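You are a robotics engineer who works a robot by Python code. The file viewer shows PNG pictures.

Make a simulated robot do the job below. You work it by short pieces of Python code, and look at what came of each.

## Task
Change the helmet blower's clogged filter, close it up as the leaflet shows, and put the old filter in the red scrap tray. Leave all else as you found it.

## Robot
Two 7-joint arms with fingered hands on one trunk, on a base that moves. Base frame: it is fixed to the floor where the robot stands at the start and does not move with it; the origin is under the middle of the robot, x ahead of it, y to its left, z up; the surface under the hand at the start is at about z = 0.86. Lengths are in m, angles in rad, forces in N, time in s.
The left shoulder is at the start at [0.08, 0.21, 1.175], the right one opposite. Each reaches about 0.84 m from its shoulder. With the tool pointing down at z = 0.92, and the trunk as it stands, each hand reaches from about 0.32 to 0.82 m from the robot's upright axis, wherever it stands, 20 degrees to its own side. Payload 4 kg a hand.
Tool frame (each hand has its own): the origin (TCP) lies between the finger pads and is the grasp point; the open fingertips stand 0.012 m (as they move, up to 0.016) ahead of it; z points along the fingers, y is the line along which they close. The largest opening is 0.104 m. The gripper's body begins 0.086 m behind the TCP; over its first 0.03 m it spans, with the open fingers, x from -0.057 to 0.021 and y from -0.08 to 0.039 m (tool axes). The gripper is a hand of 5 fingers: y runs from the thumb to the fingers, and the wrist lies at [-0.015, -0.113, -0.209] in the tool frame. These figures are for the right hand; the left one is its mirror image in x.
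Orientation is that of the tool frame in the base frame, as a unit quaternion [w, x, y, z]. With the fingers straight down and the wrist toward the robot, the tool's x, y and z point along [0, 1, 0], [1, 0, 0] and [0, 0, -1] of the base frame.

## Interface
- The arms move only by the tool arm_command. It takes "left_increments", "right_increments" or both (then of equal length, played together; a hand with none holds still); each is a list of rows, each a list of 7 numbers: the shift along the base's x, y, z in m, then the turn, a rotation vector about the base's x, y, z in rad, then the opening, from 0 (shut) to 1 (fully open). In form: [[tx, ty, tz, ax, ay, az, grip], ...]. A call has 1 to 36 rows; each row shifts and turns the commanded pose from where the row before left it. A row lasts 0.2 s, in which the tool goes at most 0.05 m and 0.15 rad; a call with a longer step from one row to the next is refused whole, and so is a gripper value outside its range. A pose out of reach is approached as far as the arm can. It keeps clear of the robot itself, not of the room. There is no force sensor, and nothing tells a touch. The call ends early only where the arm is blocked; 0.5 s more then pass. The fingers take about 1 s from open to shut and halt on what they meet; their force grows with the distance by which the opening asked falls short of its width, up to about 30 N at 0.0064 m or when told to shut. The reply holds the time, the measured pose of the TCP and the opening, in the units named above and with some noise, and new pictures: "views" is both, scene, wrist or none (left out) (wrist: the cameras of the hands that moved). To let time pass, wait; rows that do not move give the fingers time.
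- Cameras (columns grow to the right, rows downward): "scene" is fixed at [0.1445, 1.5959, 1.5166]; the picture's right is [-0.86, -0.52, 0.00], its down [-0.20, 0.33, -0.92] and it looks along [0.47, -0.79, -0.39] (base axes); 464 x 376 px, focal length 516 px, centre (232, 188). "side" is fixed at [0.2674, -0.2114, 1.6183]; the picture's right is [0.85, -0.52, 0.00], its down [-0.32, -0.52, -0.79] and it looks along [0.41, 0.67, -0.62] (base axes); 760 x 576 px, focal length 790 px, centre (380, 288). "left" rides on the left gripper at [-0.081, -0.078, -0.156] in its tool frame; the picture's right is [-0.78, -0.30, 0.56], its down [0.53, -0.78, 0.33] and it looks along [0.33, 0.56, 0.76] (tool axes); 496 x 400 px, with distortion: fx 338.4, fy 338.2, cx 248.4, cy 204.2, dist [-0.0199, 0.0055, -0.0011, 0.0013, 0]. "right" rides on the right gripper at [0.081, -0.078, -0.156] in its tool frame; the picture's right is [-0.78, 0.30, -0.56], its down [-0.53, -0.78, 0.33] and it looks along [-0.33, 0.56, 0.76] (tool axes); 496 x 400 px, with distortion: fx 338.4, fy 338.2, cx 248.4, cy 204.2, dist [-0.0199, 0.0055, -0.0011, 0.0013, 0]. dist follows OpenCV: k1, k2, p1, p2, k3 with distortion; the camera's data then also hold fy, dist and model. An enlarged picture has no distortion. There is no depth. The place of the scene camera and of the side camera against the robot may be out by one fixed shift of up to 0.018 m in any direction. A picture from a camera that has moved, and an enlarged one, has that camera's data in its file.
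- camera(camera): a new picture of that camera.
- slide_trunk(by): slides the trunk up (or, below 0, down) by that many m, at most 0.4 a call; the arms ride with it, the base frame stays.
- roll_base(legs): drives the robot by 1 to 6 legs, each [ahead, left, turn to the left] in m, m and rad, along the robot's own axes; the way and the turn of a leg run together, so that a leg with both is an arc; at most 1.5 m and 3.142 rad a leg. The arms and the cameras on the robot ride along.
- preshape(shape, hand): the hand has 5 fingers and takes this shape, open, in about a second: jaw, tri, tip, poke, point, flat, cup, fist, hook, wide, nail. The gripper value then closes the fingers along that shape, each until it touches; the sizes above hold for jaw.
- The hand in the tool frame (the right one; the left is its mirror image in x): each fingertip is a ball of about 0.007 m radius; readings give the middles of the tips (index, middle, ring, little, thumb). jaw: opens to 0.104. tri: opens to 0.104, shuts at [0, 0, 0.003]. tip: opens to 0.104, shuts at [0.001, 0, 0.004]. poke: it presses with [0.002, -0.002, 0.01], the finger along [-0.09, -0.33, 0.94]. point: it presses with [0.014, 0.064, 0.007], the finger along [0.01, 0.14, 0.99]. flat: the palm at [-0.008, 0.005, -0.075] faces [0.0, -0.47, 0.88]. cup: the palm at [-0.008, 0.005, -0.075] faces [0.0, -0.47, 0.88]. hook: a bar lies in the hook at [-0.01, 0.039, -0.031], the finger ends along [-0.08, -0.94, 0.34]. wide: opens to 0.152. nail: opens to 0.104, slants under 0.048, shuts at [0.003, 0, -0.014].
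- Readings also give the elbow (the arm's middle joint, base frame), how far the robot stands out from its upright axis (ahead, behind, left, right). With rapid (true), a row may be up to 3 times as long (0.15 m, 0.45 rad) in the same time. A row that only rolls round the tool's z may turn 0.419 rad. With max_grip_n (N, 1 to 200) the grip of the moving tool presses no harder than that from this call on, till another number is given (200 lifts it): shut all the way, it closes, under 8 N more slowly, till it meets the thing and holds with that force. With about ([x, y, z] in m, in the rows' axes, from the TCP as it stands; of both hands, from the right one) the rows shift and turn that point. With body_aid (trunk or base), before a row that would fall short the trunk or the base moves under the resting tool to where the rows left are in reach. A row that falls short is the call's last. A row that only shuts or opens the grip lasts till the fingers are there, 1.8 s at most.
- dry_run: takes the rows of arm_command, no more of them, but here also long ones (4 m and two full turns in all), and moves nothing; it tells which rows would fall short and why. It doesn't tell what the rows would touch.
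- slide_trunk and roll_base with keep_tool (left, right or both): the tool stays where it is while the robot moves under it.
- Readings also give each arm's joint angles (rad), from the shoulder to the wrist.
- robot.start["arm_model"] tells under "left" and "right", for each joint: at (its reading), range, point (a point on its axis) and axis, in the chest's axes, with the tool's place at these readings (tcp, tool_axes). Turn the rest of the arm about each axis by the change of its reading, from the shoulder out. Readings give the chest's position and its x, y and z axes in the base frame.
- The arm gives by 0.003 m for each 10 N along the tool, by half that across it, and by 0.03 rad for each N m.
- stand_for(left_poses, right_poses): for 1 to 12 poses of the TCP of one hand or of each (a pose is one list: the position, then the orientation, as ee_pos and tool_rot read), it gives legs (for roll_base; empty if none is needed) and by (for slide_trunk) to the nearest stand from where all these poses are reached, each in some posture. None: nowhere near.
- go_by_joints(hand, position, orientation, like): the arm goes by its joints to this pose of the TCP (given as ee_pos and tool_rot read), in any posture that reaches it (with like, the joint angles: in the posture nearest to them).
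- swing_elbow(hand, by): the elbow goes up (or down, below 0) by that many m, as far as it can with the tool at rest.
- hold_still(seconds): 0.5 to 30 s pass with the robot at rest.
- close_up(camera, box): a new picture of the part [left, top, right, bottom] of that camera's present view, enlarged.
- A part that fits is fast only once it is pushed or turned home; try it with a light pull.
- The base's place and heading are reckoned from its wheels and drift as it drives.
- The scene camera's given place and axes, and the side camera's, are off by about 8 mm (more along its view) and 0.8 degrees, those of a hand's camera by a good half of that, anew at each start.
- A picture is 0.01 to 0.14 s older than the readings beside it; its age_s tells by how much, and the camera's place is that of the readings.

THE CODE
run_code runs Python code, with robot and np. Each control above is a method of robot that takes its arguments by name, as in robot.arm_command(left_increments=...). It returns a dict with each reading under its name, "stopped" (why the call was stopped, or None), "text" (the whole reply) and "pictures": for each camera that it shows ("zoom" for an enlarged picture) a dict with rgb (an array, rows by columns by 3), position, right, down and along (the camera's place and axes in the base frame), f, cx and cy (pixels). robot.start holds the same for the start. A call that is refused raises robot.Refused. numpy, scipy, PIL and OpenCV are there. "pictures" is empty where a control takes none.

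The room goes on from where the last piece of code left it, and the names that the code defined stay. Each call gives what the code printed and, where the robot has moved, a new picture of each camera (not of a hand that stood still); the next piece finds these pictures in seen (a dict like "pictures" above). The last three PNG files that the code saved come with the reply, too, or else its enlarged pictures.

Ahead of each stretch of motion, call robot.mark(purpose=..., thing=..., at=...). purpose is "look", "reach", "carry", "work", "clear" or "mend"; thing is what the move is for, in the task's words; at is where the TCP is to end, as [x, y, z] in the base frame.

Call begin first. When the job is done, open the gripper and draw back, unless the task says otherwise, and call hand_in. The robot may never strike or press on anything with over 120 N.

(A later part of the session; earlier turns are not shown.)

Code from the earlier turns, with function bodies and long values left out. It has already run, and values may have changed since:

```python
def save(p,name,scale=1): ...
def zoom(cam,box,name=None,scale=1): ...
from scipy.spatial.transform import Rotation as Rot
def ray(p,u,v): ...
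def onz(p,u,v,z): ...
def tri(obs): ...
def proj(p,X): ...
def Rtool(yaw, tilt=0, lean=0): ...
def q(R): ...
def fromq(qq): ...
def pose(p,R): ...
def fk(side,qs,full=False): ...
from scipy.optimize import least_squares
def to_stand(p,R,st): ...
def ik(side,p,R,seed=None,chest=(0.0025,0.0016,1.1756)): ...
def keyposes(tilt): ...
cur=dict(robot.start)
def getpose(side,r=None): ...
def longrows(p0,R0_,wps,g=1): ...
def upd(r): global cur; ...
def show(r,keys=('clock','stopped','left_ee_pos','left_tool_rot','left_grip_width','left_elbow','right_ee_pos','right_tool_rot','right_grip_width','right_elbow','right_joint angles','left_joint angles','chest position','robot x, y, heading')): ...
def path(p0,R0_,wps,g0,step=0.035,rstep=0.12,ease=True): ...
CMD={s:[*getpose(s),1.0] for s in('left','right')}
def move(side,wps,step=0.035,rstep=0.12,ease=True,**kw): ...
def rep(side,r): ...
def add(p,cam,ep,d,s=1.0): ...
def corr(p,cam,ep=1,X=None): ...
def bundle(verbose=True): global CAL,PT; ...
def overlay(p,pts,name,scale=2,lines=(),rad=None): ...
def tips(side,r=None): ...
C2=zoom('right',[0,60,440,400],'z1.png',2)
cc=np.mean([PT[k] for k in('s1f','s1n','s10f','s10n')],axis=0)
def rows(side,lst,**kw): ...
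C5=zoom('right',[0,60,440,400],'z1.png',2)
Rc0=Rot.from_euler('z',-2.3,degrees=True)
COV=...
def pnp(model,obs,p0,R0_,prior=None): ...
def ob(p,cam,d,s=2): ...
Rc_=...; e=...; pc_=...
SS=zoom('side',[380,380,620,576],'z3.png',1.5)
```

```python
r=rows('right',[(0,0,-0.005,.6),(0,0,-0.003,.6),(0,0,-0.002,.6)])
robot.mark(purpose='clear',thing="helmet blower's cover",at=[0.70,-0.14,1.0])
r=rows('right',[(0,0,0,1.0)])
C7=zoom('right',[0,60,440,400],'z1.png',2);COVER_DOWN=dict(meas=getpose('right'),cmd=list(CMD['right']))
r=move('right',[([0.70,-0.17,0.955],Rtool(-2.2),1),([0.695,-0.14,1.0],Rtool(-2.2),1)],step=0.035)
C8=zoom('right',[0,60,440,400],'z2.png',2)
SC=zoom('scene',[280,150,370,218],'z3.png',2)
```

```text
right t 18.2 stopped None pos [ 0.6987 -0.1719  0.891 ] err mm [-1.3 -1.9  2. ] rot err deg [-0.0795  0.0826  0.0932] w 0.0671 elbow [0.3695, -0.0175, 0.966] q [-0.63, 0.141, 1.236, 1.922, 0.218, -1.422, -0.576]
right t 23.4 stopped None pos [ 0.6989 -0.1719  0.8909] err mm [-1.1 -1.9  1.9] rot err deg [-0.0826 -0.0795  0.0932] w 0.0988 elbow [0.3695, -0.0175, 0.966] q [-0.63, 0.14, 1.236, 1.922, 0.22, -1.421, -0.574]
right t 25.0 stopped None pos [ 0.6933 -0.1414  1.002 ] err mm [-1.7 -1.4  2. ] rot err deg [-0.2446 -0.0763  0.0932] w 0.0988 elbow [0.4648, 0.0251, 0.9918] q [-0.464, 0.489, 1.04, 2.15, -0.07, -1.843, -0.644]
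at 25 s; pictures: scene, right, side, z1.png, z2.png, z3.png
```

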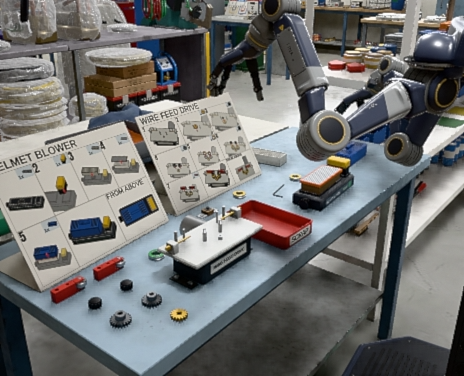

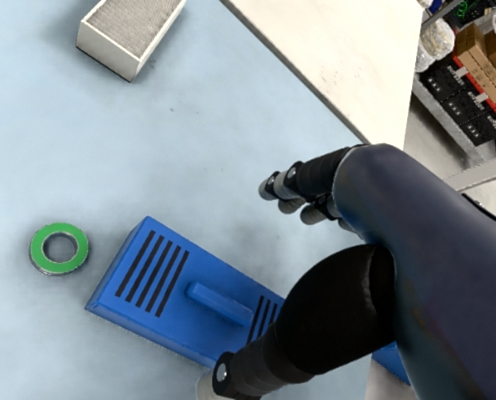

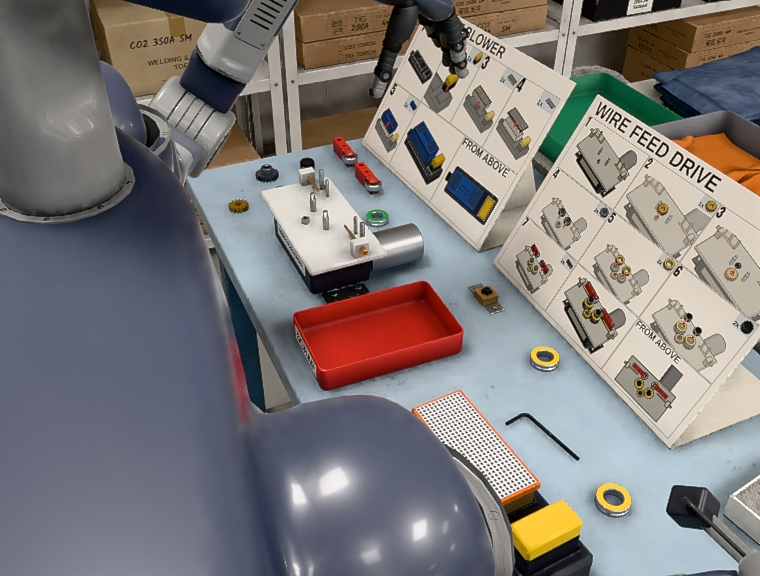

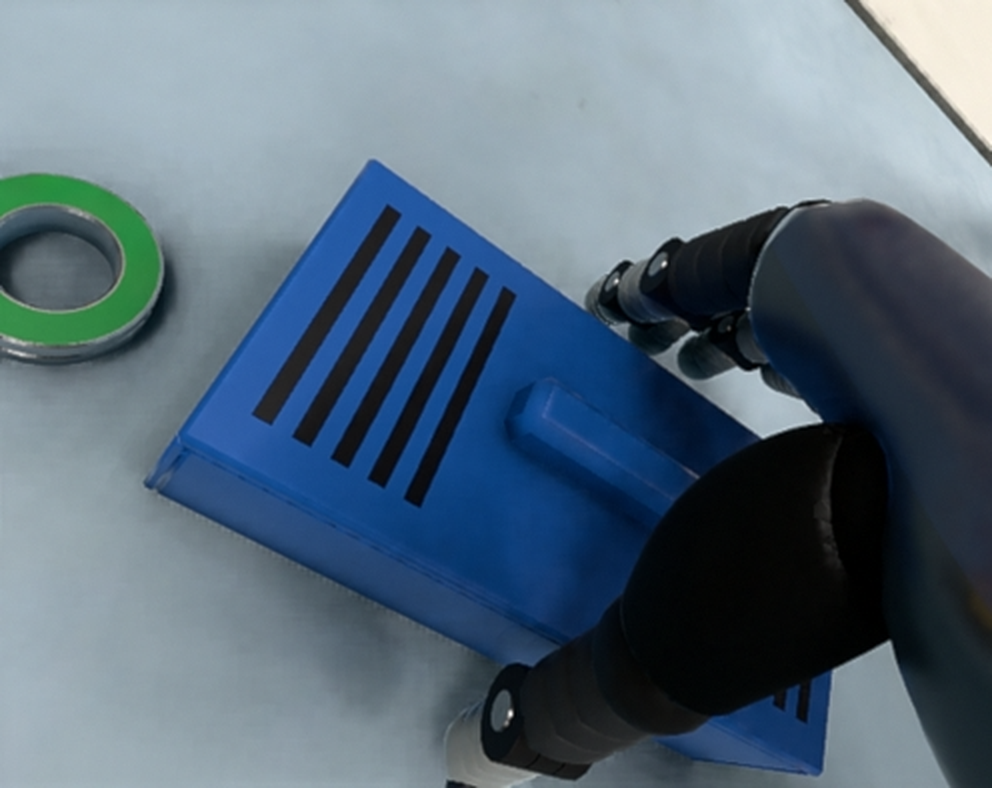

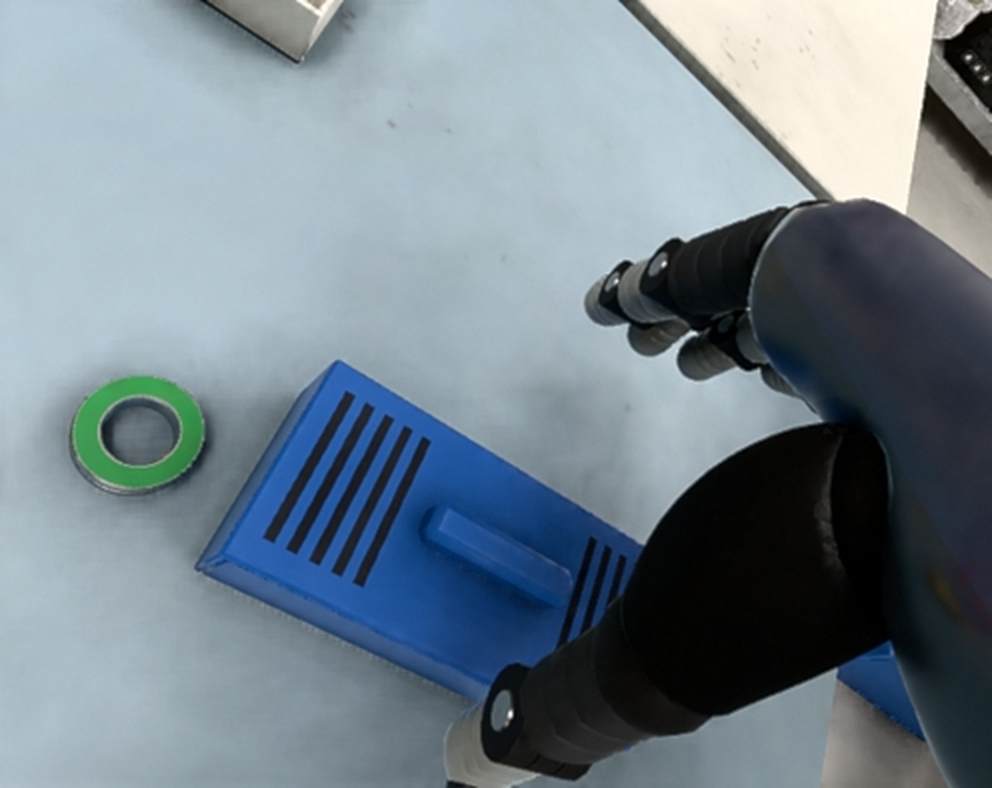

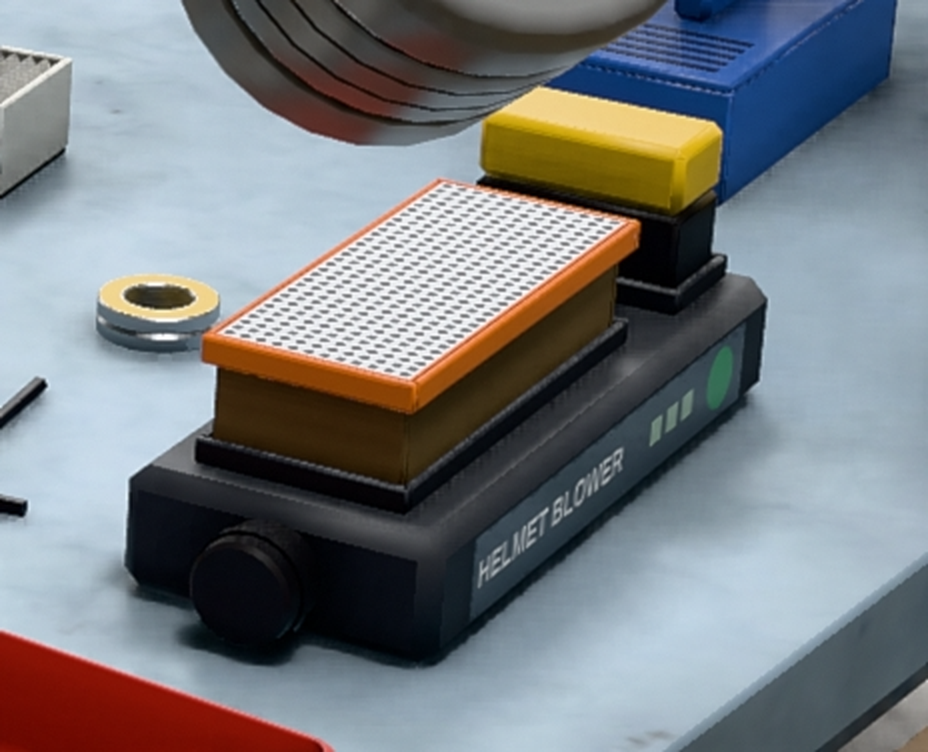

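```python
ss=corr(SS,'side');sc=corr(SC,'scene')
SP={}
for k,a,b in [('sC',(394,41),(203,333)),('sD',(182,124),(415,381)),('sB',(749,452),(440,178))]:
    SP[k],e=tri([(ss,a[0]/1.5,a[1]/1.5),(sc,b[0]/2,b[1]/2)]);print(k,SP[k],e)
def zat(p,u,v,xy):
    o,d=ray(p,u,v);t=((np.array(xy[:2])-o[:2])@d[:2])/(d[:2]@d[:2]);return o+t*d
print('bottoms',zat(sc,101.5,180.5,SP['sC']),zat(sc,207,206,SP['sD']),zat(ss,747/1.5,476/1.5,SP['sB']))
print('rim',zat(sc,98,218,SP['sC']),zat(sc,98,231,SP['sC']),zat(sc,203.5,245,SP['sD']),zat(sc,203.5,256,SP['sD']))
print('centre',(SP['sB']+SP['sD'])/2,'w',np.linalg.norm(SP['sC']-SP['sD']),'l',np.linalg.norm(SP['sC']-SP['sB']),'yaw',np.degrees(np.arctan2(-(SP['sC']-SP['sB'])[0],(SP['sC']-SP['sB'])[1])))
dr=path(*CMD['left'][:2],[([0.70,0.33,1.10],Rtool(-1.5),1),([0.655,0.22,1.0],Rtool(-2.3),1),([0.655,0.22,0.938],Rtool(-2.3),1)],1)
print(robot.dry_run(left_increments=dr)['text'])
```

```text
sC [0.6918 0.2961 0.9396] [0.0002, 0.0002]
sD [0.6258 0.2999 0.9403] [0.0002, 0.0002]
sB [0.6826 0.141  0.9398] [0.0003, 0.0003]
bottoms [0.6916 0.296  0.9311] [0.6257 0.2998 0.9311] [0.6831 0.1404 0.9314]
rim [0.6923 0.2963 0.9078] [0.6919 0.2961 0.8997] [0.626  0.2999 0.9073] [0.6256 0.2998 0.9006]
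centre [0.6542 0.2204 0.9401] w 0.06609846264322974 l 0.15535944273730742 yaw -3.4078415819150187
every row is in reach
left fingertips at the last pose, as now bent (base frame): [[0.709, 0.21, 0.937], [0.711, 0.226, 0.936], [0.713, 0.243, 0.94], [0.71, 0.258, 0.959], [0.593, 0.22, 0.938]]
at 25 s; pictures: scene, side
```

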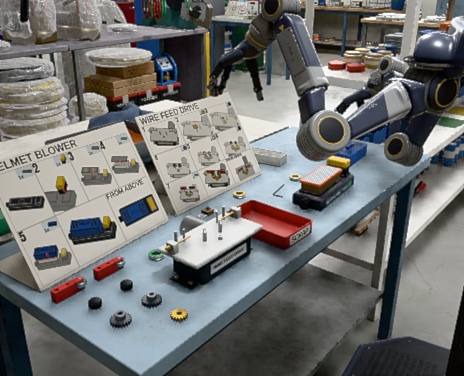

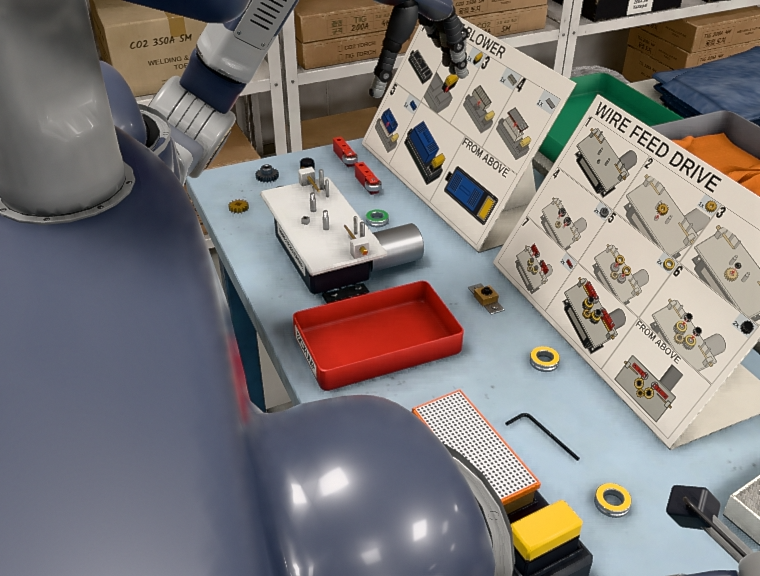

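```python
robot.mark(purpose='reach',thing="filter's spark screen",at=[0.654,0.22,0.937])
r=move('left',[([0.69,0.30,1.08],Rtool(-2.5),0.95),([0.6545,0.2205,0.99],Rtool(-3.3),0.92)],step=0.04)
D1=zoom('left',[100,80,496,400],'z1.png',2)
```

```text
left t 28.1 stopped None pos [0.6517 0.2196 0.9925] err mm [-2.8 -0.9  2.5] rot err deg [ 0.1619 -0.0047  0.0592] w 0.0929 elbow [0.5583, 0.5285, 1.1157] q [0.576, 1.047, -1.634, 2.211, 0.443, -1.756, 1.382]
at 28 s; pictures: scene, left, side, z1.png
```

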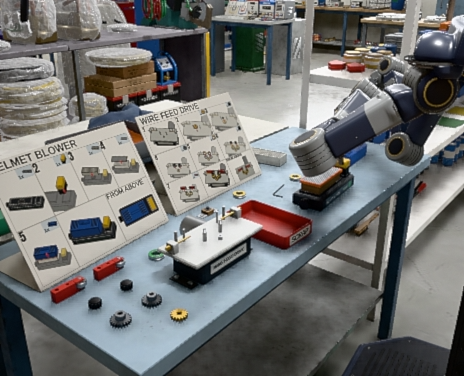

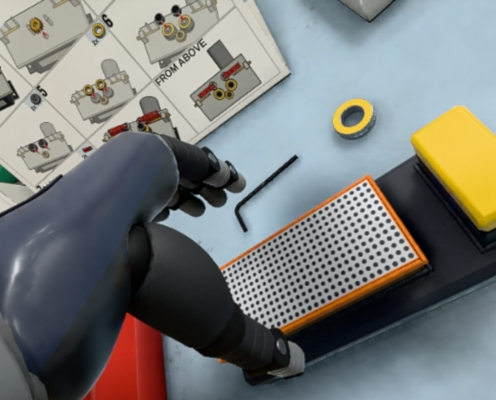

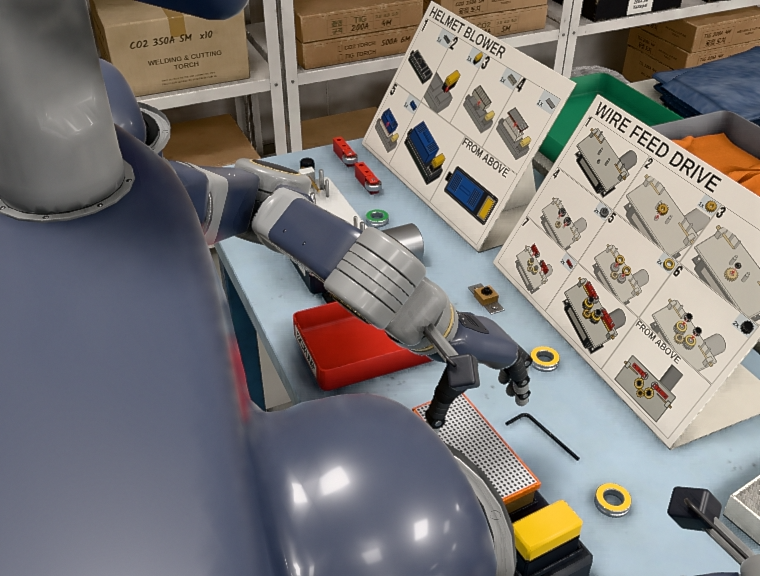

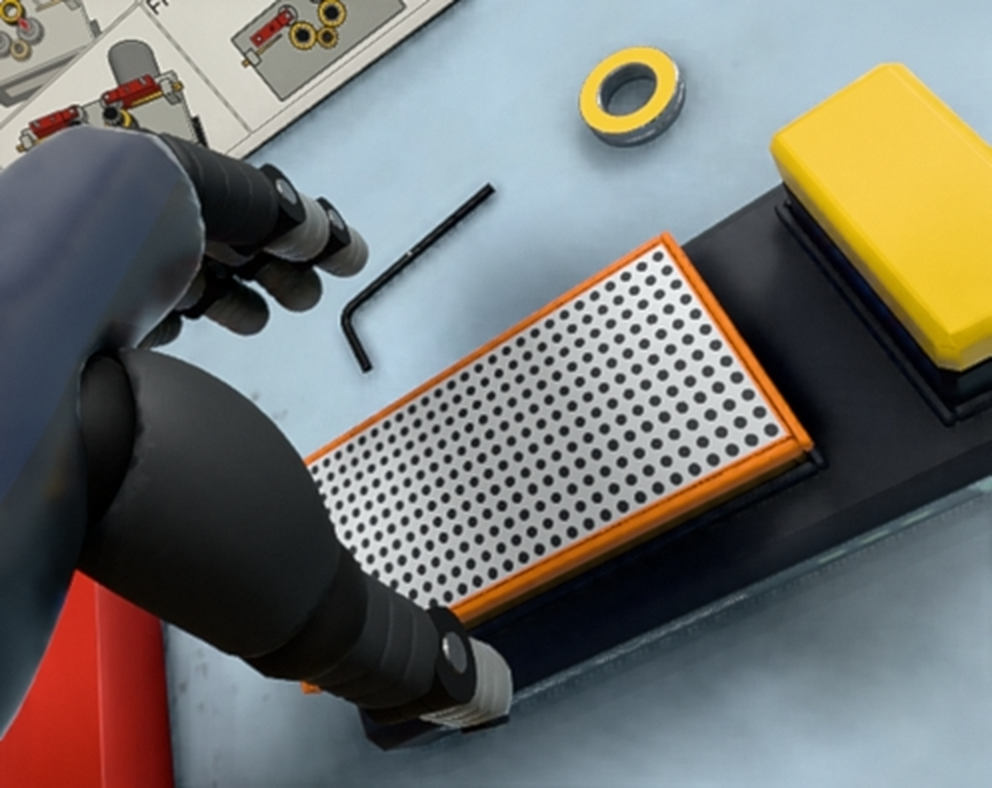

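```python
add(D1,'left',1,dict(sB=(666,232),sA=(813,441),dB=(657,256),ring1=(629,90),dot=(410,254)),2)
add(SS,'side',1,dict(sC=(394,41),sD=(182,124),sB=(749,452),dB=(718,445),dot=(794,236)),1.5)
add(SC,'scene',1,dict(sB=(440,178),sA=(639,221),sD=(415,381),sC=(203,333),ring1=(159,295)),2)
add(seen['left'],'left',1,dict(leaf=(291,73),fBR=(369,22.5)))
add(C8,'right',1,dict(fBR=(299,64)),2)
add(seen['right'] if 'right' in seen else C8,'right',1,{})
bundle(False)
print(CAL[:24].reshape(4,6))
for k in('sA','sB','sC','sD','dB','speck','ring1'):print(k,PT[k])
scen=np.mean([PT[k] for k in('sA','sB','sC','sD')],axis=0);d=PT['sC']+PT['sD']-PT['sA']-PT['sB'];print(scen,np.degrees(np.arctan2(-d[0],d[1])))
H=zoom('side',[410,340,570,460]);overlay(corr(H,'side'),tips('left'),'z2.png',1,rad=.007)
print(cur['left_fingertips'])
```

```text
[[-0.0018 -0.0014  0.003   0.0055 -0.0034  0.0031]
 [-0.0011  0.0035 -0.0031 -0.0016  0.0008 -0.0018]
 [-0.0046  0.0104 -0.0045 -0.0026  0.0054 -0.0041]
 [ 0.0022  0.0112 -0.0146 -0.0013 -0.0008 -0.0031]]
sA [0.6161 0.1436 0.9391]
sB [0.6825 0.1408 0.9398]
sC [0.6917 0.2959 0.9394]
sD [0.6255 0.2996 0.9402]
dB [0.6781 0.1465 0.9394]
speck [0.9707 0.0692 0.8601]
ring1 [0.783  0.118  0.8717]
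[0.6539 0.22   0.9396] -3.407943310067245
[[-0.0058, 0.0554, 0.0048], [0.0112, 0.0545, 0.004], [0.0262, 0.0564, 0.0002], [0.0435, 0.0554, -0.018], [-0.0002, -0.056, 0.0008]]
at 28 s; pictures: z2.png
```

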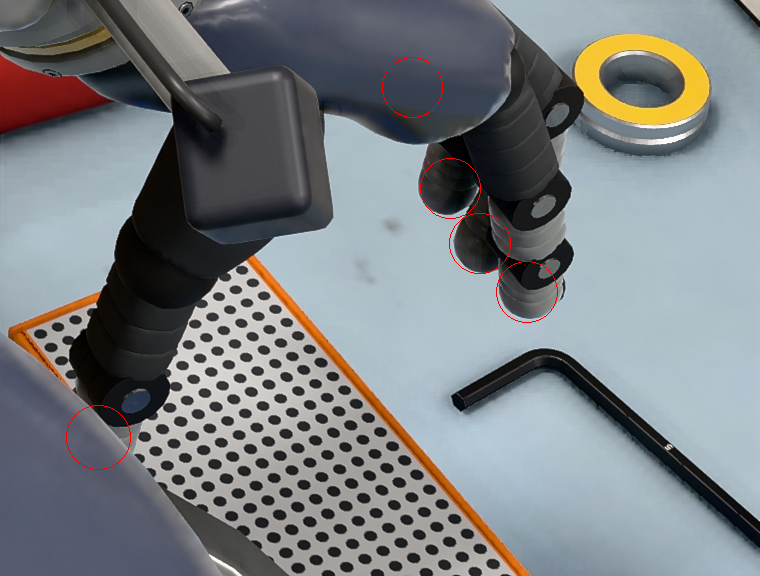

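```python
r=move('left',[([0.6562,0.221,0.9348],Rtool(-3.4),0.86)],step=0.025)
D2=zoom('left',[100,80,496,400],'z1.png',2)
print(tips('left'))
H=zoom('side',[410,370,570,510],'z2.png',1)
H2_=zoom('scene',[280,150,370,218],'z3.png',2)
```

```text
left t 30.1 stopped None pos [0.6518 0.2199 0.9385] err mm [-4.4 -1.1  3.7] rot err deg [ 0.1619 -0.0048  0.1592] w 0.0864 elbow [0.542, 0.535, 1.0992] q [0.649, 0.977, -1.833, 2.138, 0.293, -1.611, 1.419]
[[0.7033 0.2112 0.9338]
 [0.7037 0.2277 0.9343]
 [0.7053 0.2439 0.9386]
 [0.7068 0.2598 0.9548]
 [0.599  0.223  0.9368]]
at 30 s; pictures: scene, left, side, z1.png, z2.png, z3.png
```

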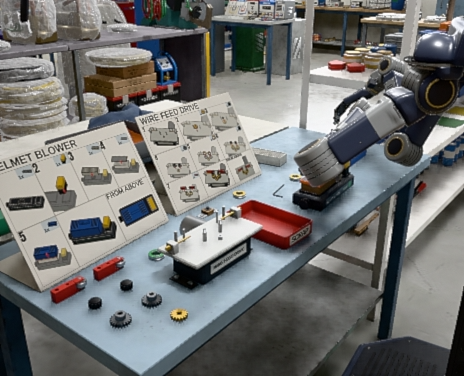

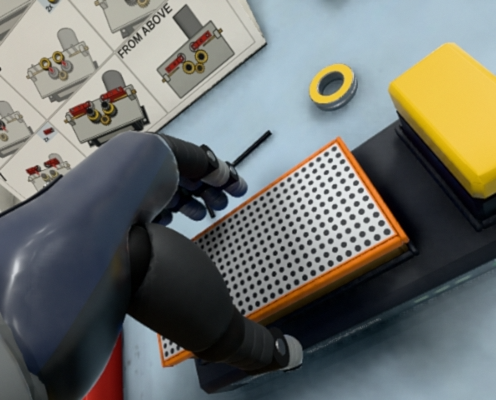

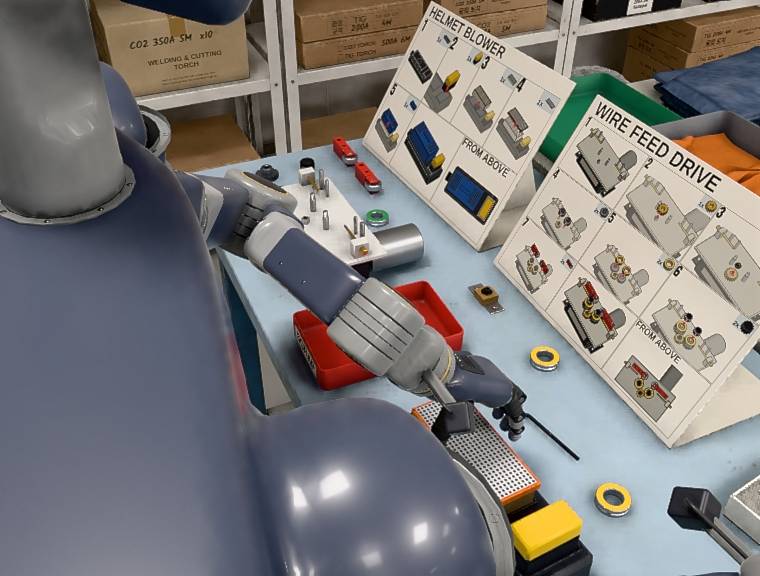

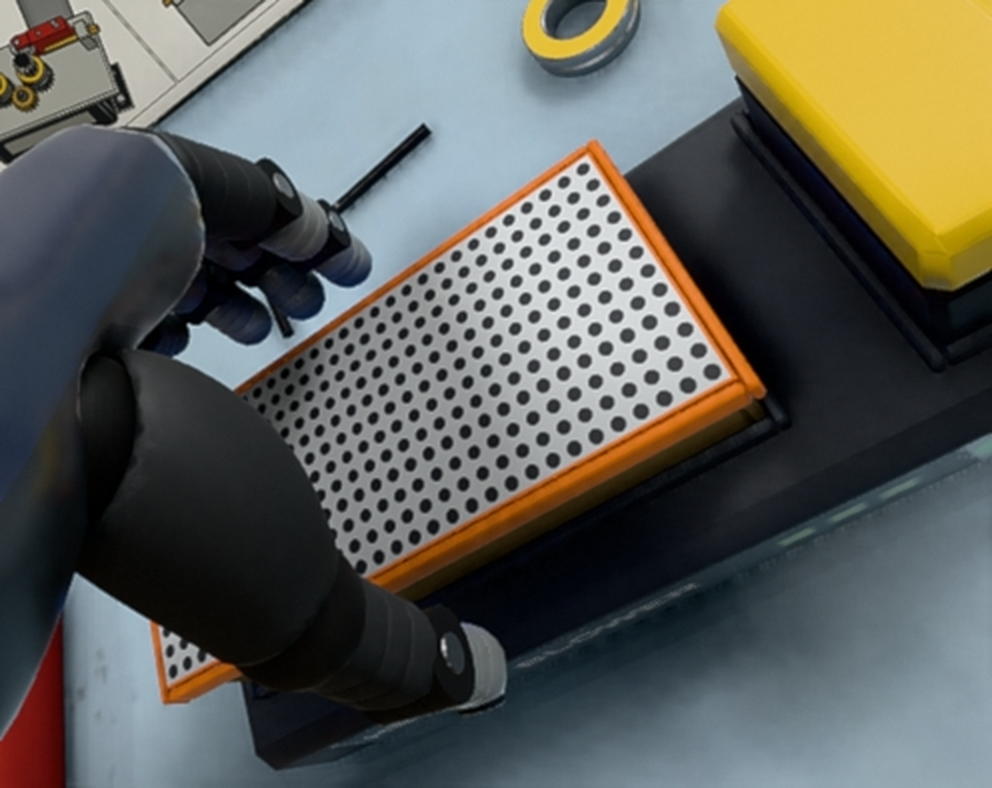

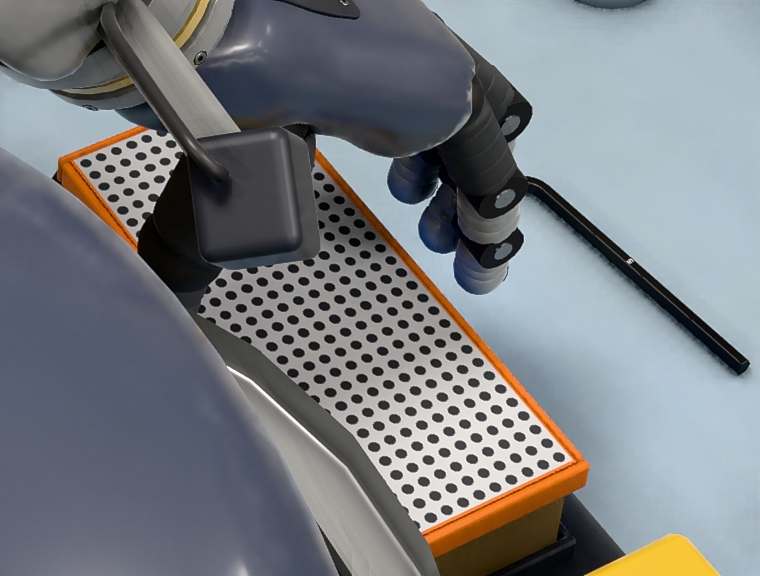

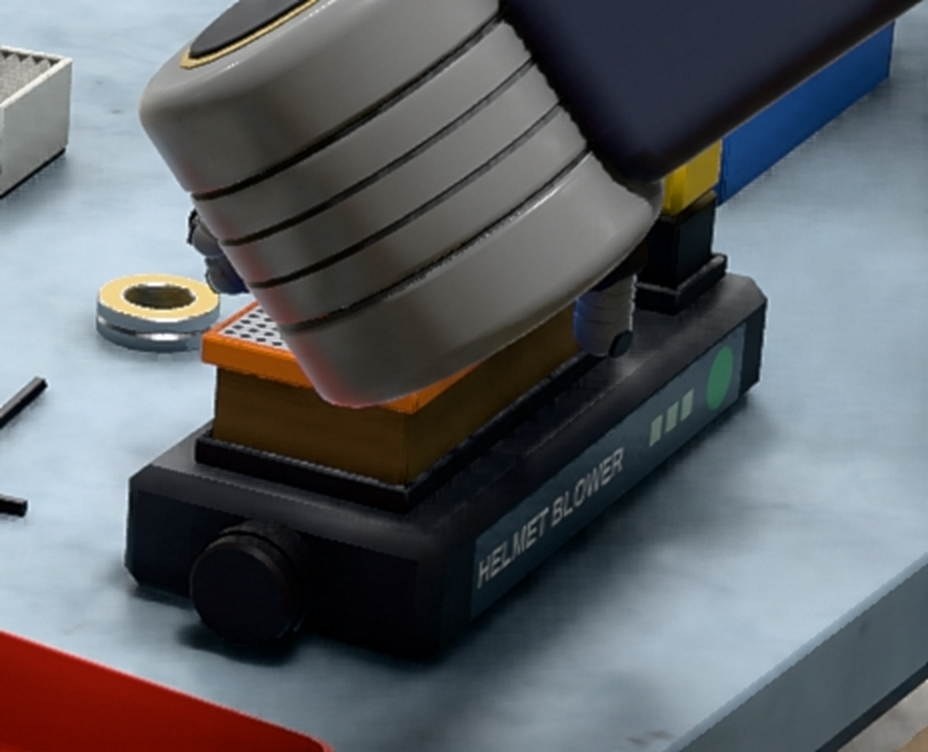

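```python
r=rows('left',[(0.0025,0,-0.0012,0.78),(0,0,0,0.5)],max_grip_n=14)
print(tips('left'));print(r['left_fingertips'])
SCREEN_GRIP=dict(meas=getpose('left'),cmd=list(CMD['left']))
D3=zoom('left',[100,80,496,400],'z1.png',2)
```

```text
left t 31.5 stopped None pos [0.6549 0.2193 0.9377] err mm [-3.8 -1.7  4.1] rot err deg [ 0.3241 -0.0096 -0.0861] w 0.0633 elbow [0.542, 0.535, 1.0992] q [0.649, 0.977, -1.833, 2.129, 0.295, -1.6, 1.414]
[[0.6934 0.2114 0.9339]
 [0.6942 0.228  0.9337]
 [0.6947 0.2438 0.9379]
 [0.6926 0.2593 0.9505]
 [0.6167 0.2217 0.935 ]]
[[-0.0056, 0.0389, 0.0038], [0.0111, 0.0387, 0.0041], [0.0269, 0.0382, -0.0001], [0.0423, 0.0352, -0.0126], [0.0001, -0.0383, 0.0027]]
at 32 s; pictures: scene, left, side, z1.png
```

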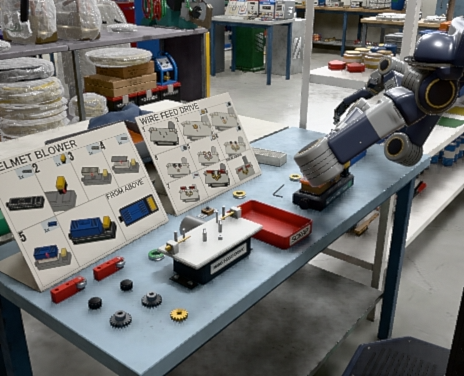

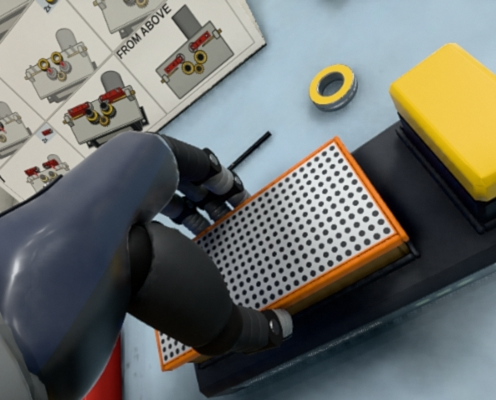

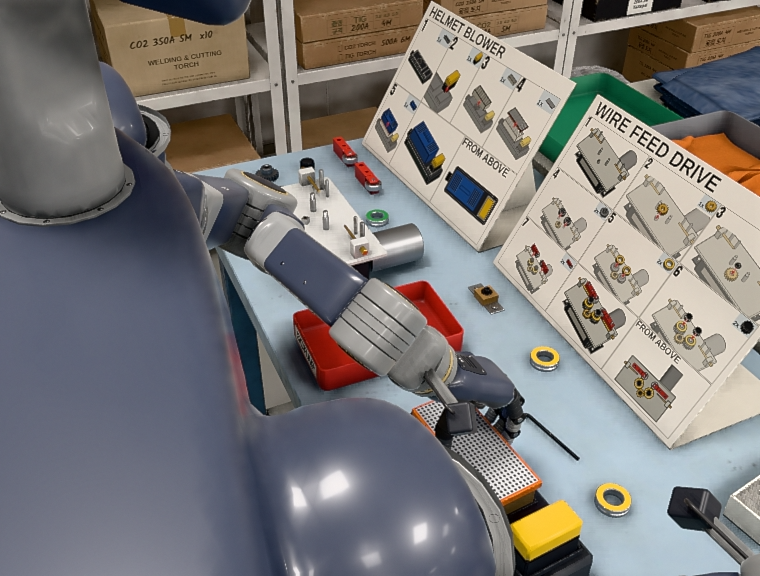

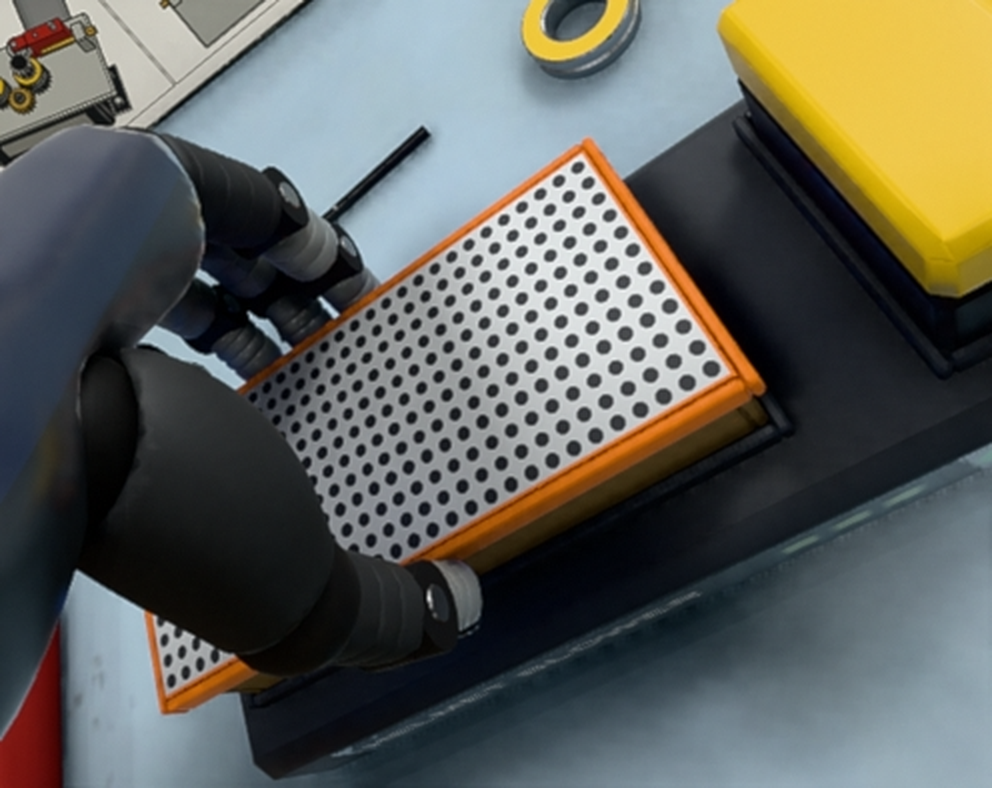

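```python
robot.mark(purpose='carry',thing="filter's spark screen",at=[0.655,0.22,0.975])
r=rows('left',[(0,0,0.002,.5),(0,0,0.003,.5),(0,0,0.005,.5),(0,0,0.008,.5),(0,0,0.01,.5),(0,0,0.008,.5)])
print(r['left_fingertips'])
D4=zoom('left',[100,80,496,400],'z1.png',2)
H=zoom('side',[400,360,600,540],'z2.png',1)
H2_=zoom('scene',[280,150,370,218],'z3.png',2)
```

```text
left t 33.1 stopped None pos [0.6548 0.2195 0.9718] err mm [-3.9 -1.5  2.2] rot err deg [0.1669 0.1572 0.0759] w 0.0633 elbow [0.5531, 0.5291, 1.1089] q [0.606, 1.021, -1.705, 2.18, 0.391, -1.695, 1.386]
[[-0.0056, 0.0389, 0.0038], [0.0111, 0.0387, 0.0041], [0.0269, 0.0382, -0.0001], [0.0425, 0.0361, -0.012], [0.0001, -0.0383, 0.0027]]
at 33 s; pictures: scene, left, side, z1.png, z2.png, z3.png
```

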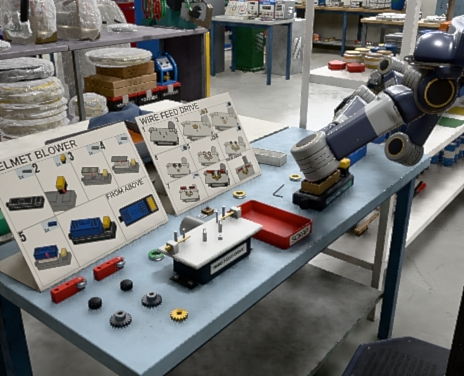

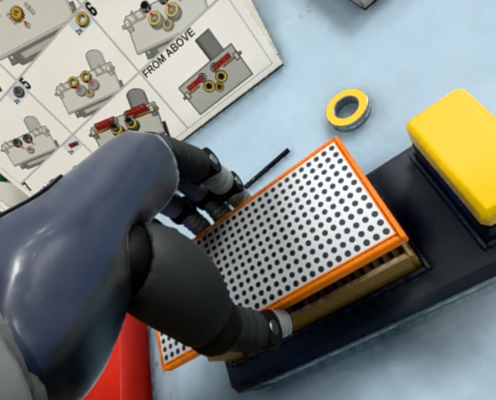

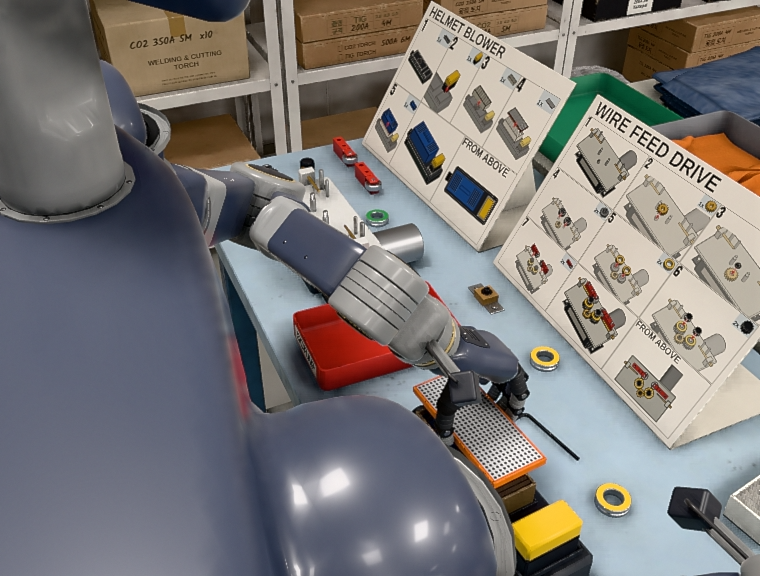

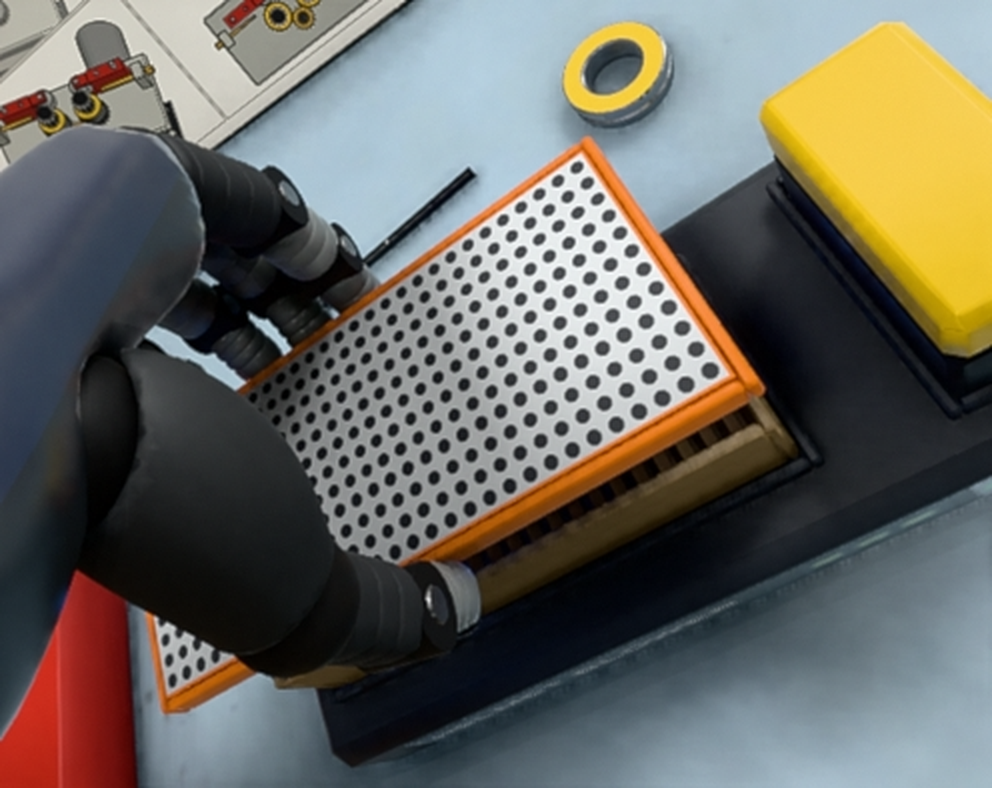

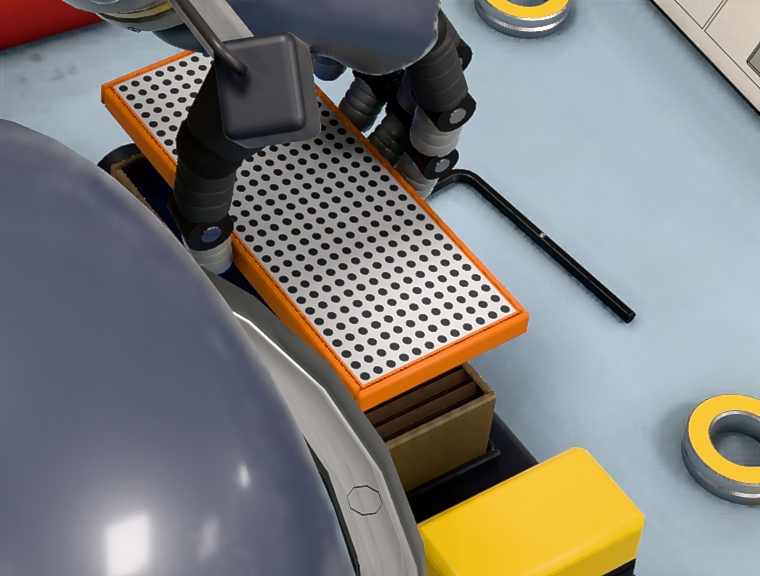

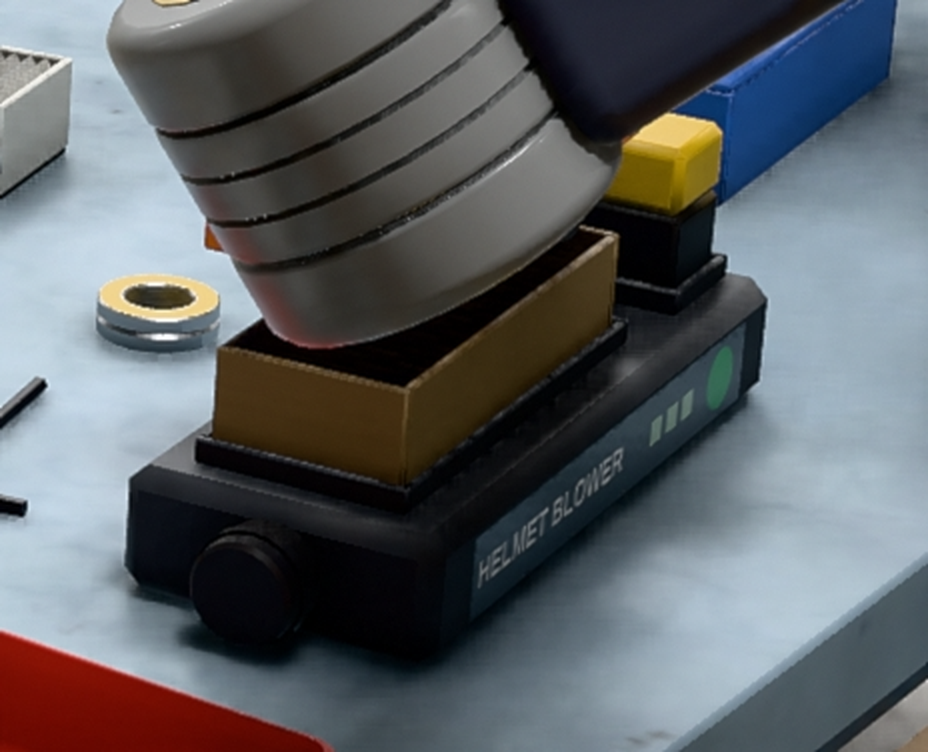

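```python
for k in('fTL','fTR','fFL','fBL','fBR'):print(k,PT[k])
wl=[([0.672,0.27,1.06],Rtool(-3.4),.5),([0.72,0.45,1.17],Rtool(-1),.5),([0.76,0.64,1.23],Rtool(2),.5)]
print(robot.dry_run(left_increments=path(*CMD['left'][:2],wl,.5))['text'])
for tilt,xo in((-15,0.953),(-15,0.945),(-20,0.953),(-10,0.945),(-20,0.945)):
    seq=[([0.66,0.219,1.01],Rtool(-3.4,tilt)),([0.654,0.22,0.92],Rtool(-3.4,tilt)),([0.66,0.219,1.0],Rtool(-3.4,tilt)),([0.69,0.475,0.98],Rtool(82,tilt)),([0.69,0.475,0.89],Rtool(82,tilt)),([0.69,0.475,0.98],Rtool(82,tilt)),
     ([0.80,0.1,1.02],Rtool(88,tilt)),([xo,0.014,0.96],Rtool(92,tilt)),([xo,0.014,0.882],Rtool(92,tilt)),([xo-.01,0.014,0.98],Rtool(92,tilt)),([0.654,0.22,1.0],Rtool(-3.4,tilt)),([0.654,0.22,0.92],Rtool(-3.4,tilt))]
    rr=longrows(*CMD['right'][:2],seq);ll=longrows(*CMD['left'][:2],[w[:2] for w in wl],.5)
    r=robot.dry_run(right_increments=[[0,0,0,0,0,0,1]]*3+rr,left_increments=ll+[[0,0,0,0,0,0,.5]]*len(rr));print(tilt,xo,r['text'].split('\nleft fingertips')[0])
```

```text
fTL [0.8807 0.0409 0.8957]
fTR [ 0.8811 -0.0177  0.8958]
fFL [1.0277 0.0459 0.8957]
fBL [0.8801 0.0404 0.8602]
fBR [ 0.8818 -0.0176  0.8604]
every row is in reach
left fingertips at the last pose, as now bent (base frame): [[0.796, 0.634, 1.228], [0.795, 0.651, 1.228], [0.795, 0.667, 1.232], [0.791, 0.681, 1.244], [0.719, 0.637, 1.229]]
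-15 0.953 every row is in reach
-15 0.945 every row is in reach
-20 0.953 every row is in reach
-10 0.945 every row is in reach
-20 0.945 every row is in reach
at 33 s; pictures: scene, side
```

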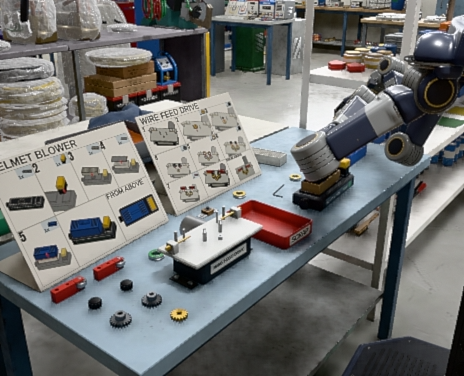

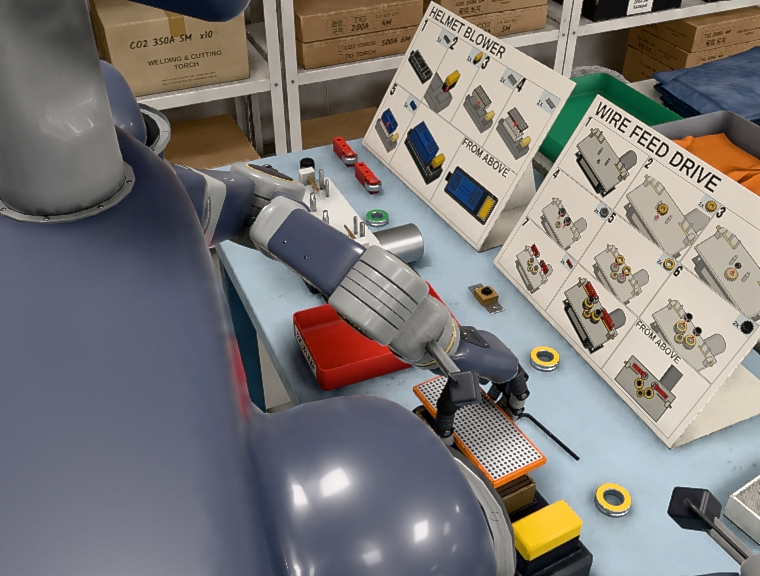

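```python
robot.mark(purpose='carry',thing="filter's spark screen",at=[0.76,0.64,1.23])
r=move('left',wl,step=0.04)
OS=zoom('side',[390,375,600,545],'z1.png',1.5)
OC=zoom('scene',[280,150,370,218],'z2.png',2)
```

```text
left t 36.8 stopped None pos [0.7557 0.6394 1.2322] err mm [-4.3 -0.6  2.2] rot err deg [-0.0824  0.0795 -0.2995] w 0.0631 elbow [0.4176, 0.6613, 1.2391] q [1.299, 1.529, -0.805, 1.375, 1.332, -1.662, -0.005]
at 37 s; pictures: scene, left, side, z1.png, z2.png
```

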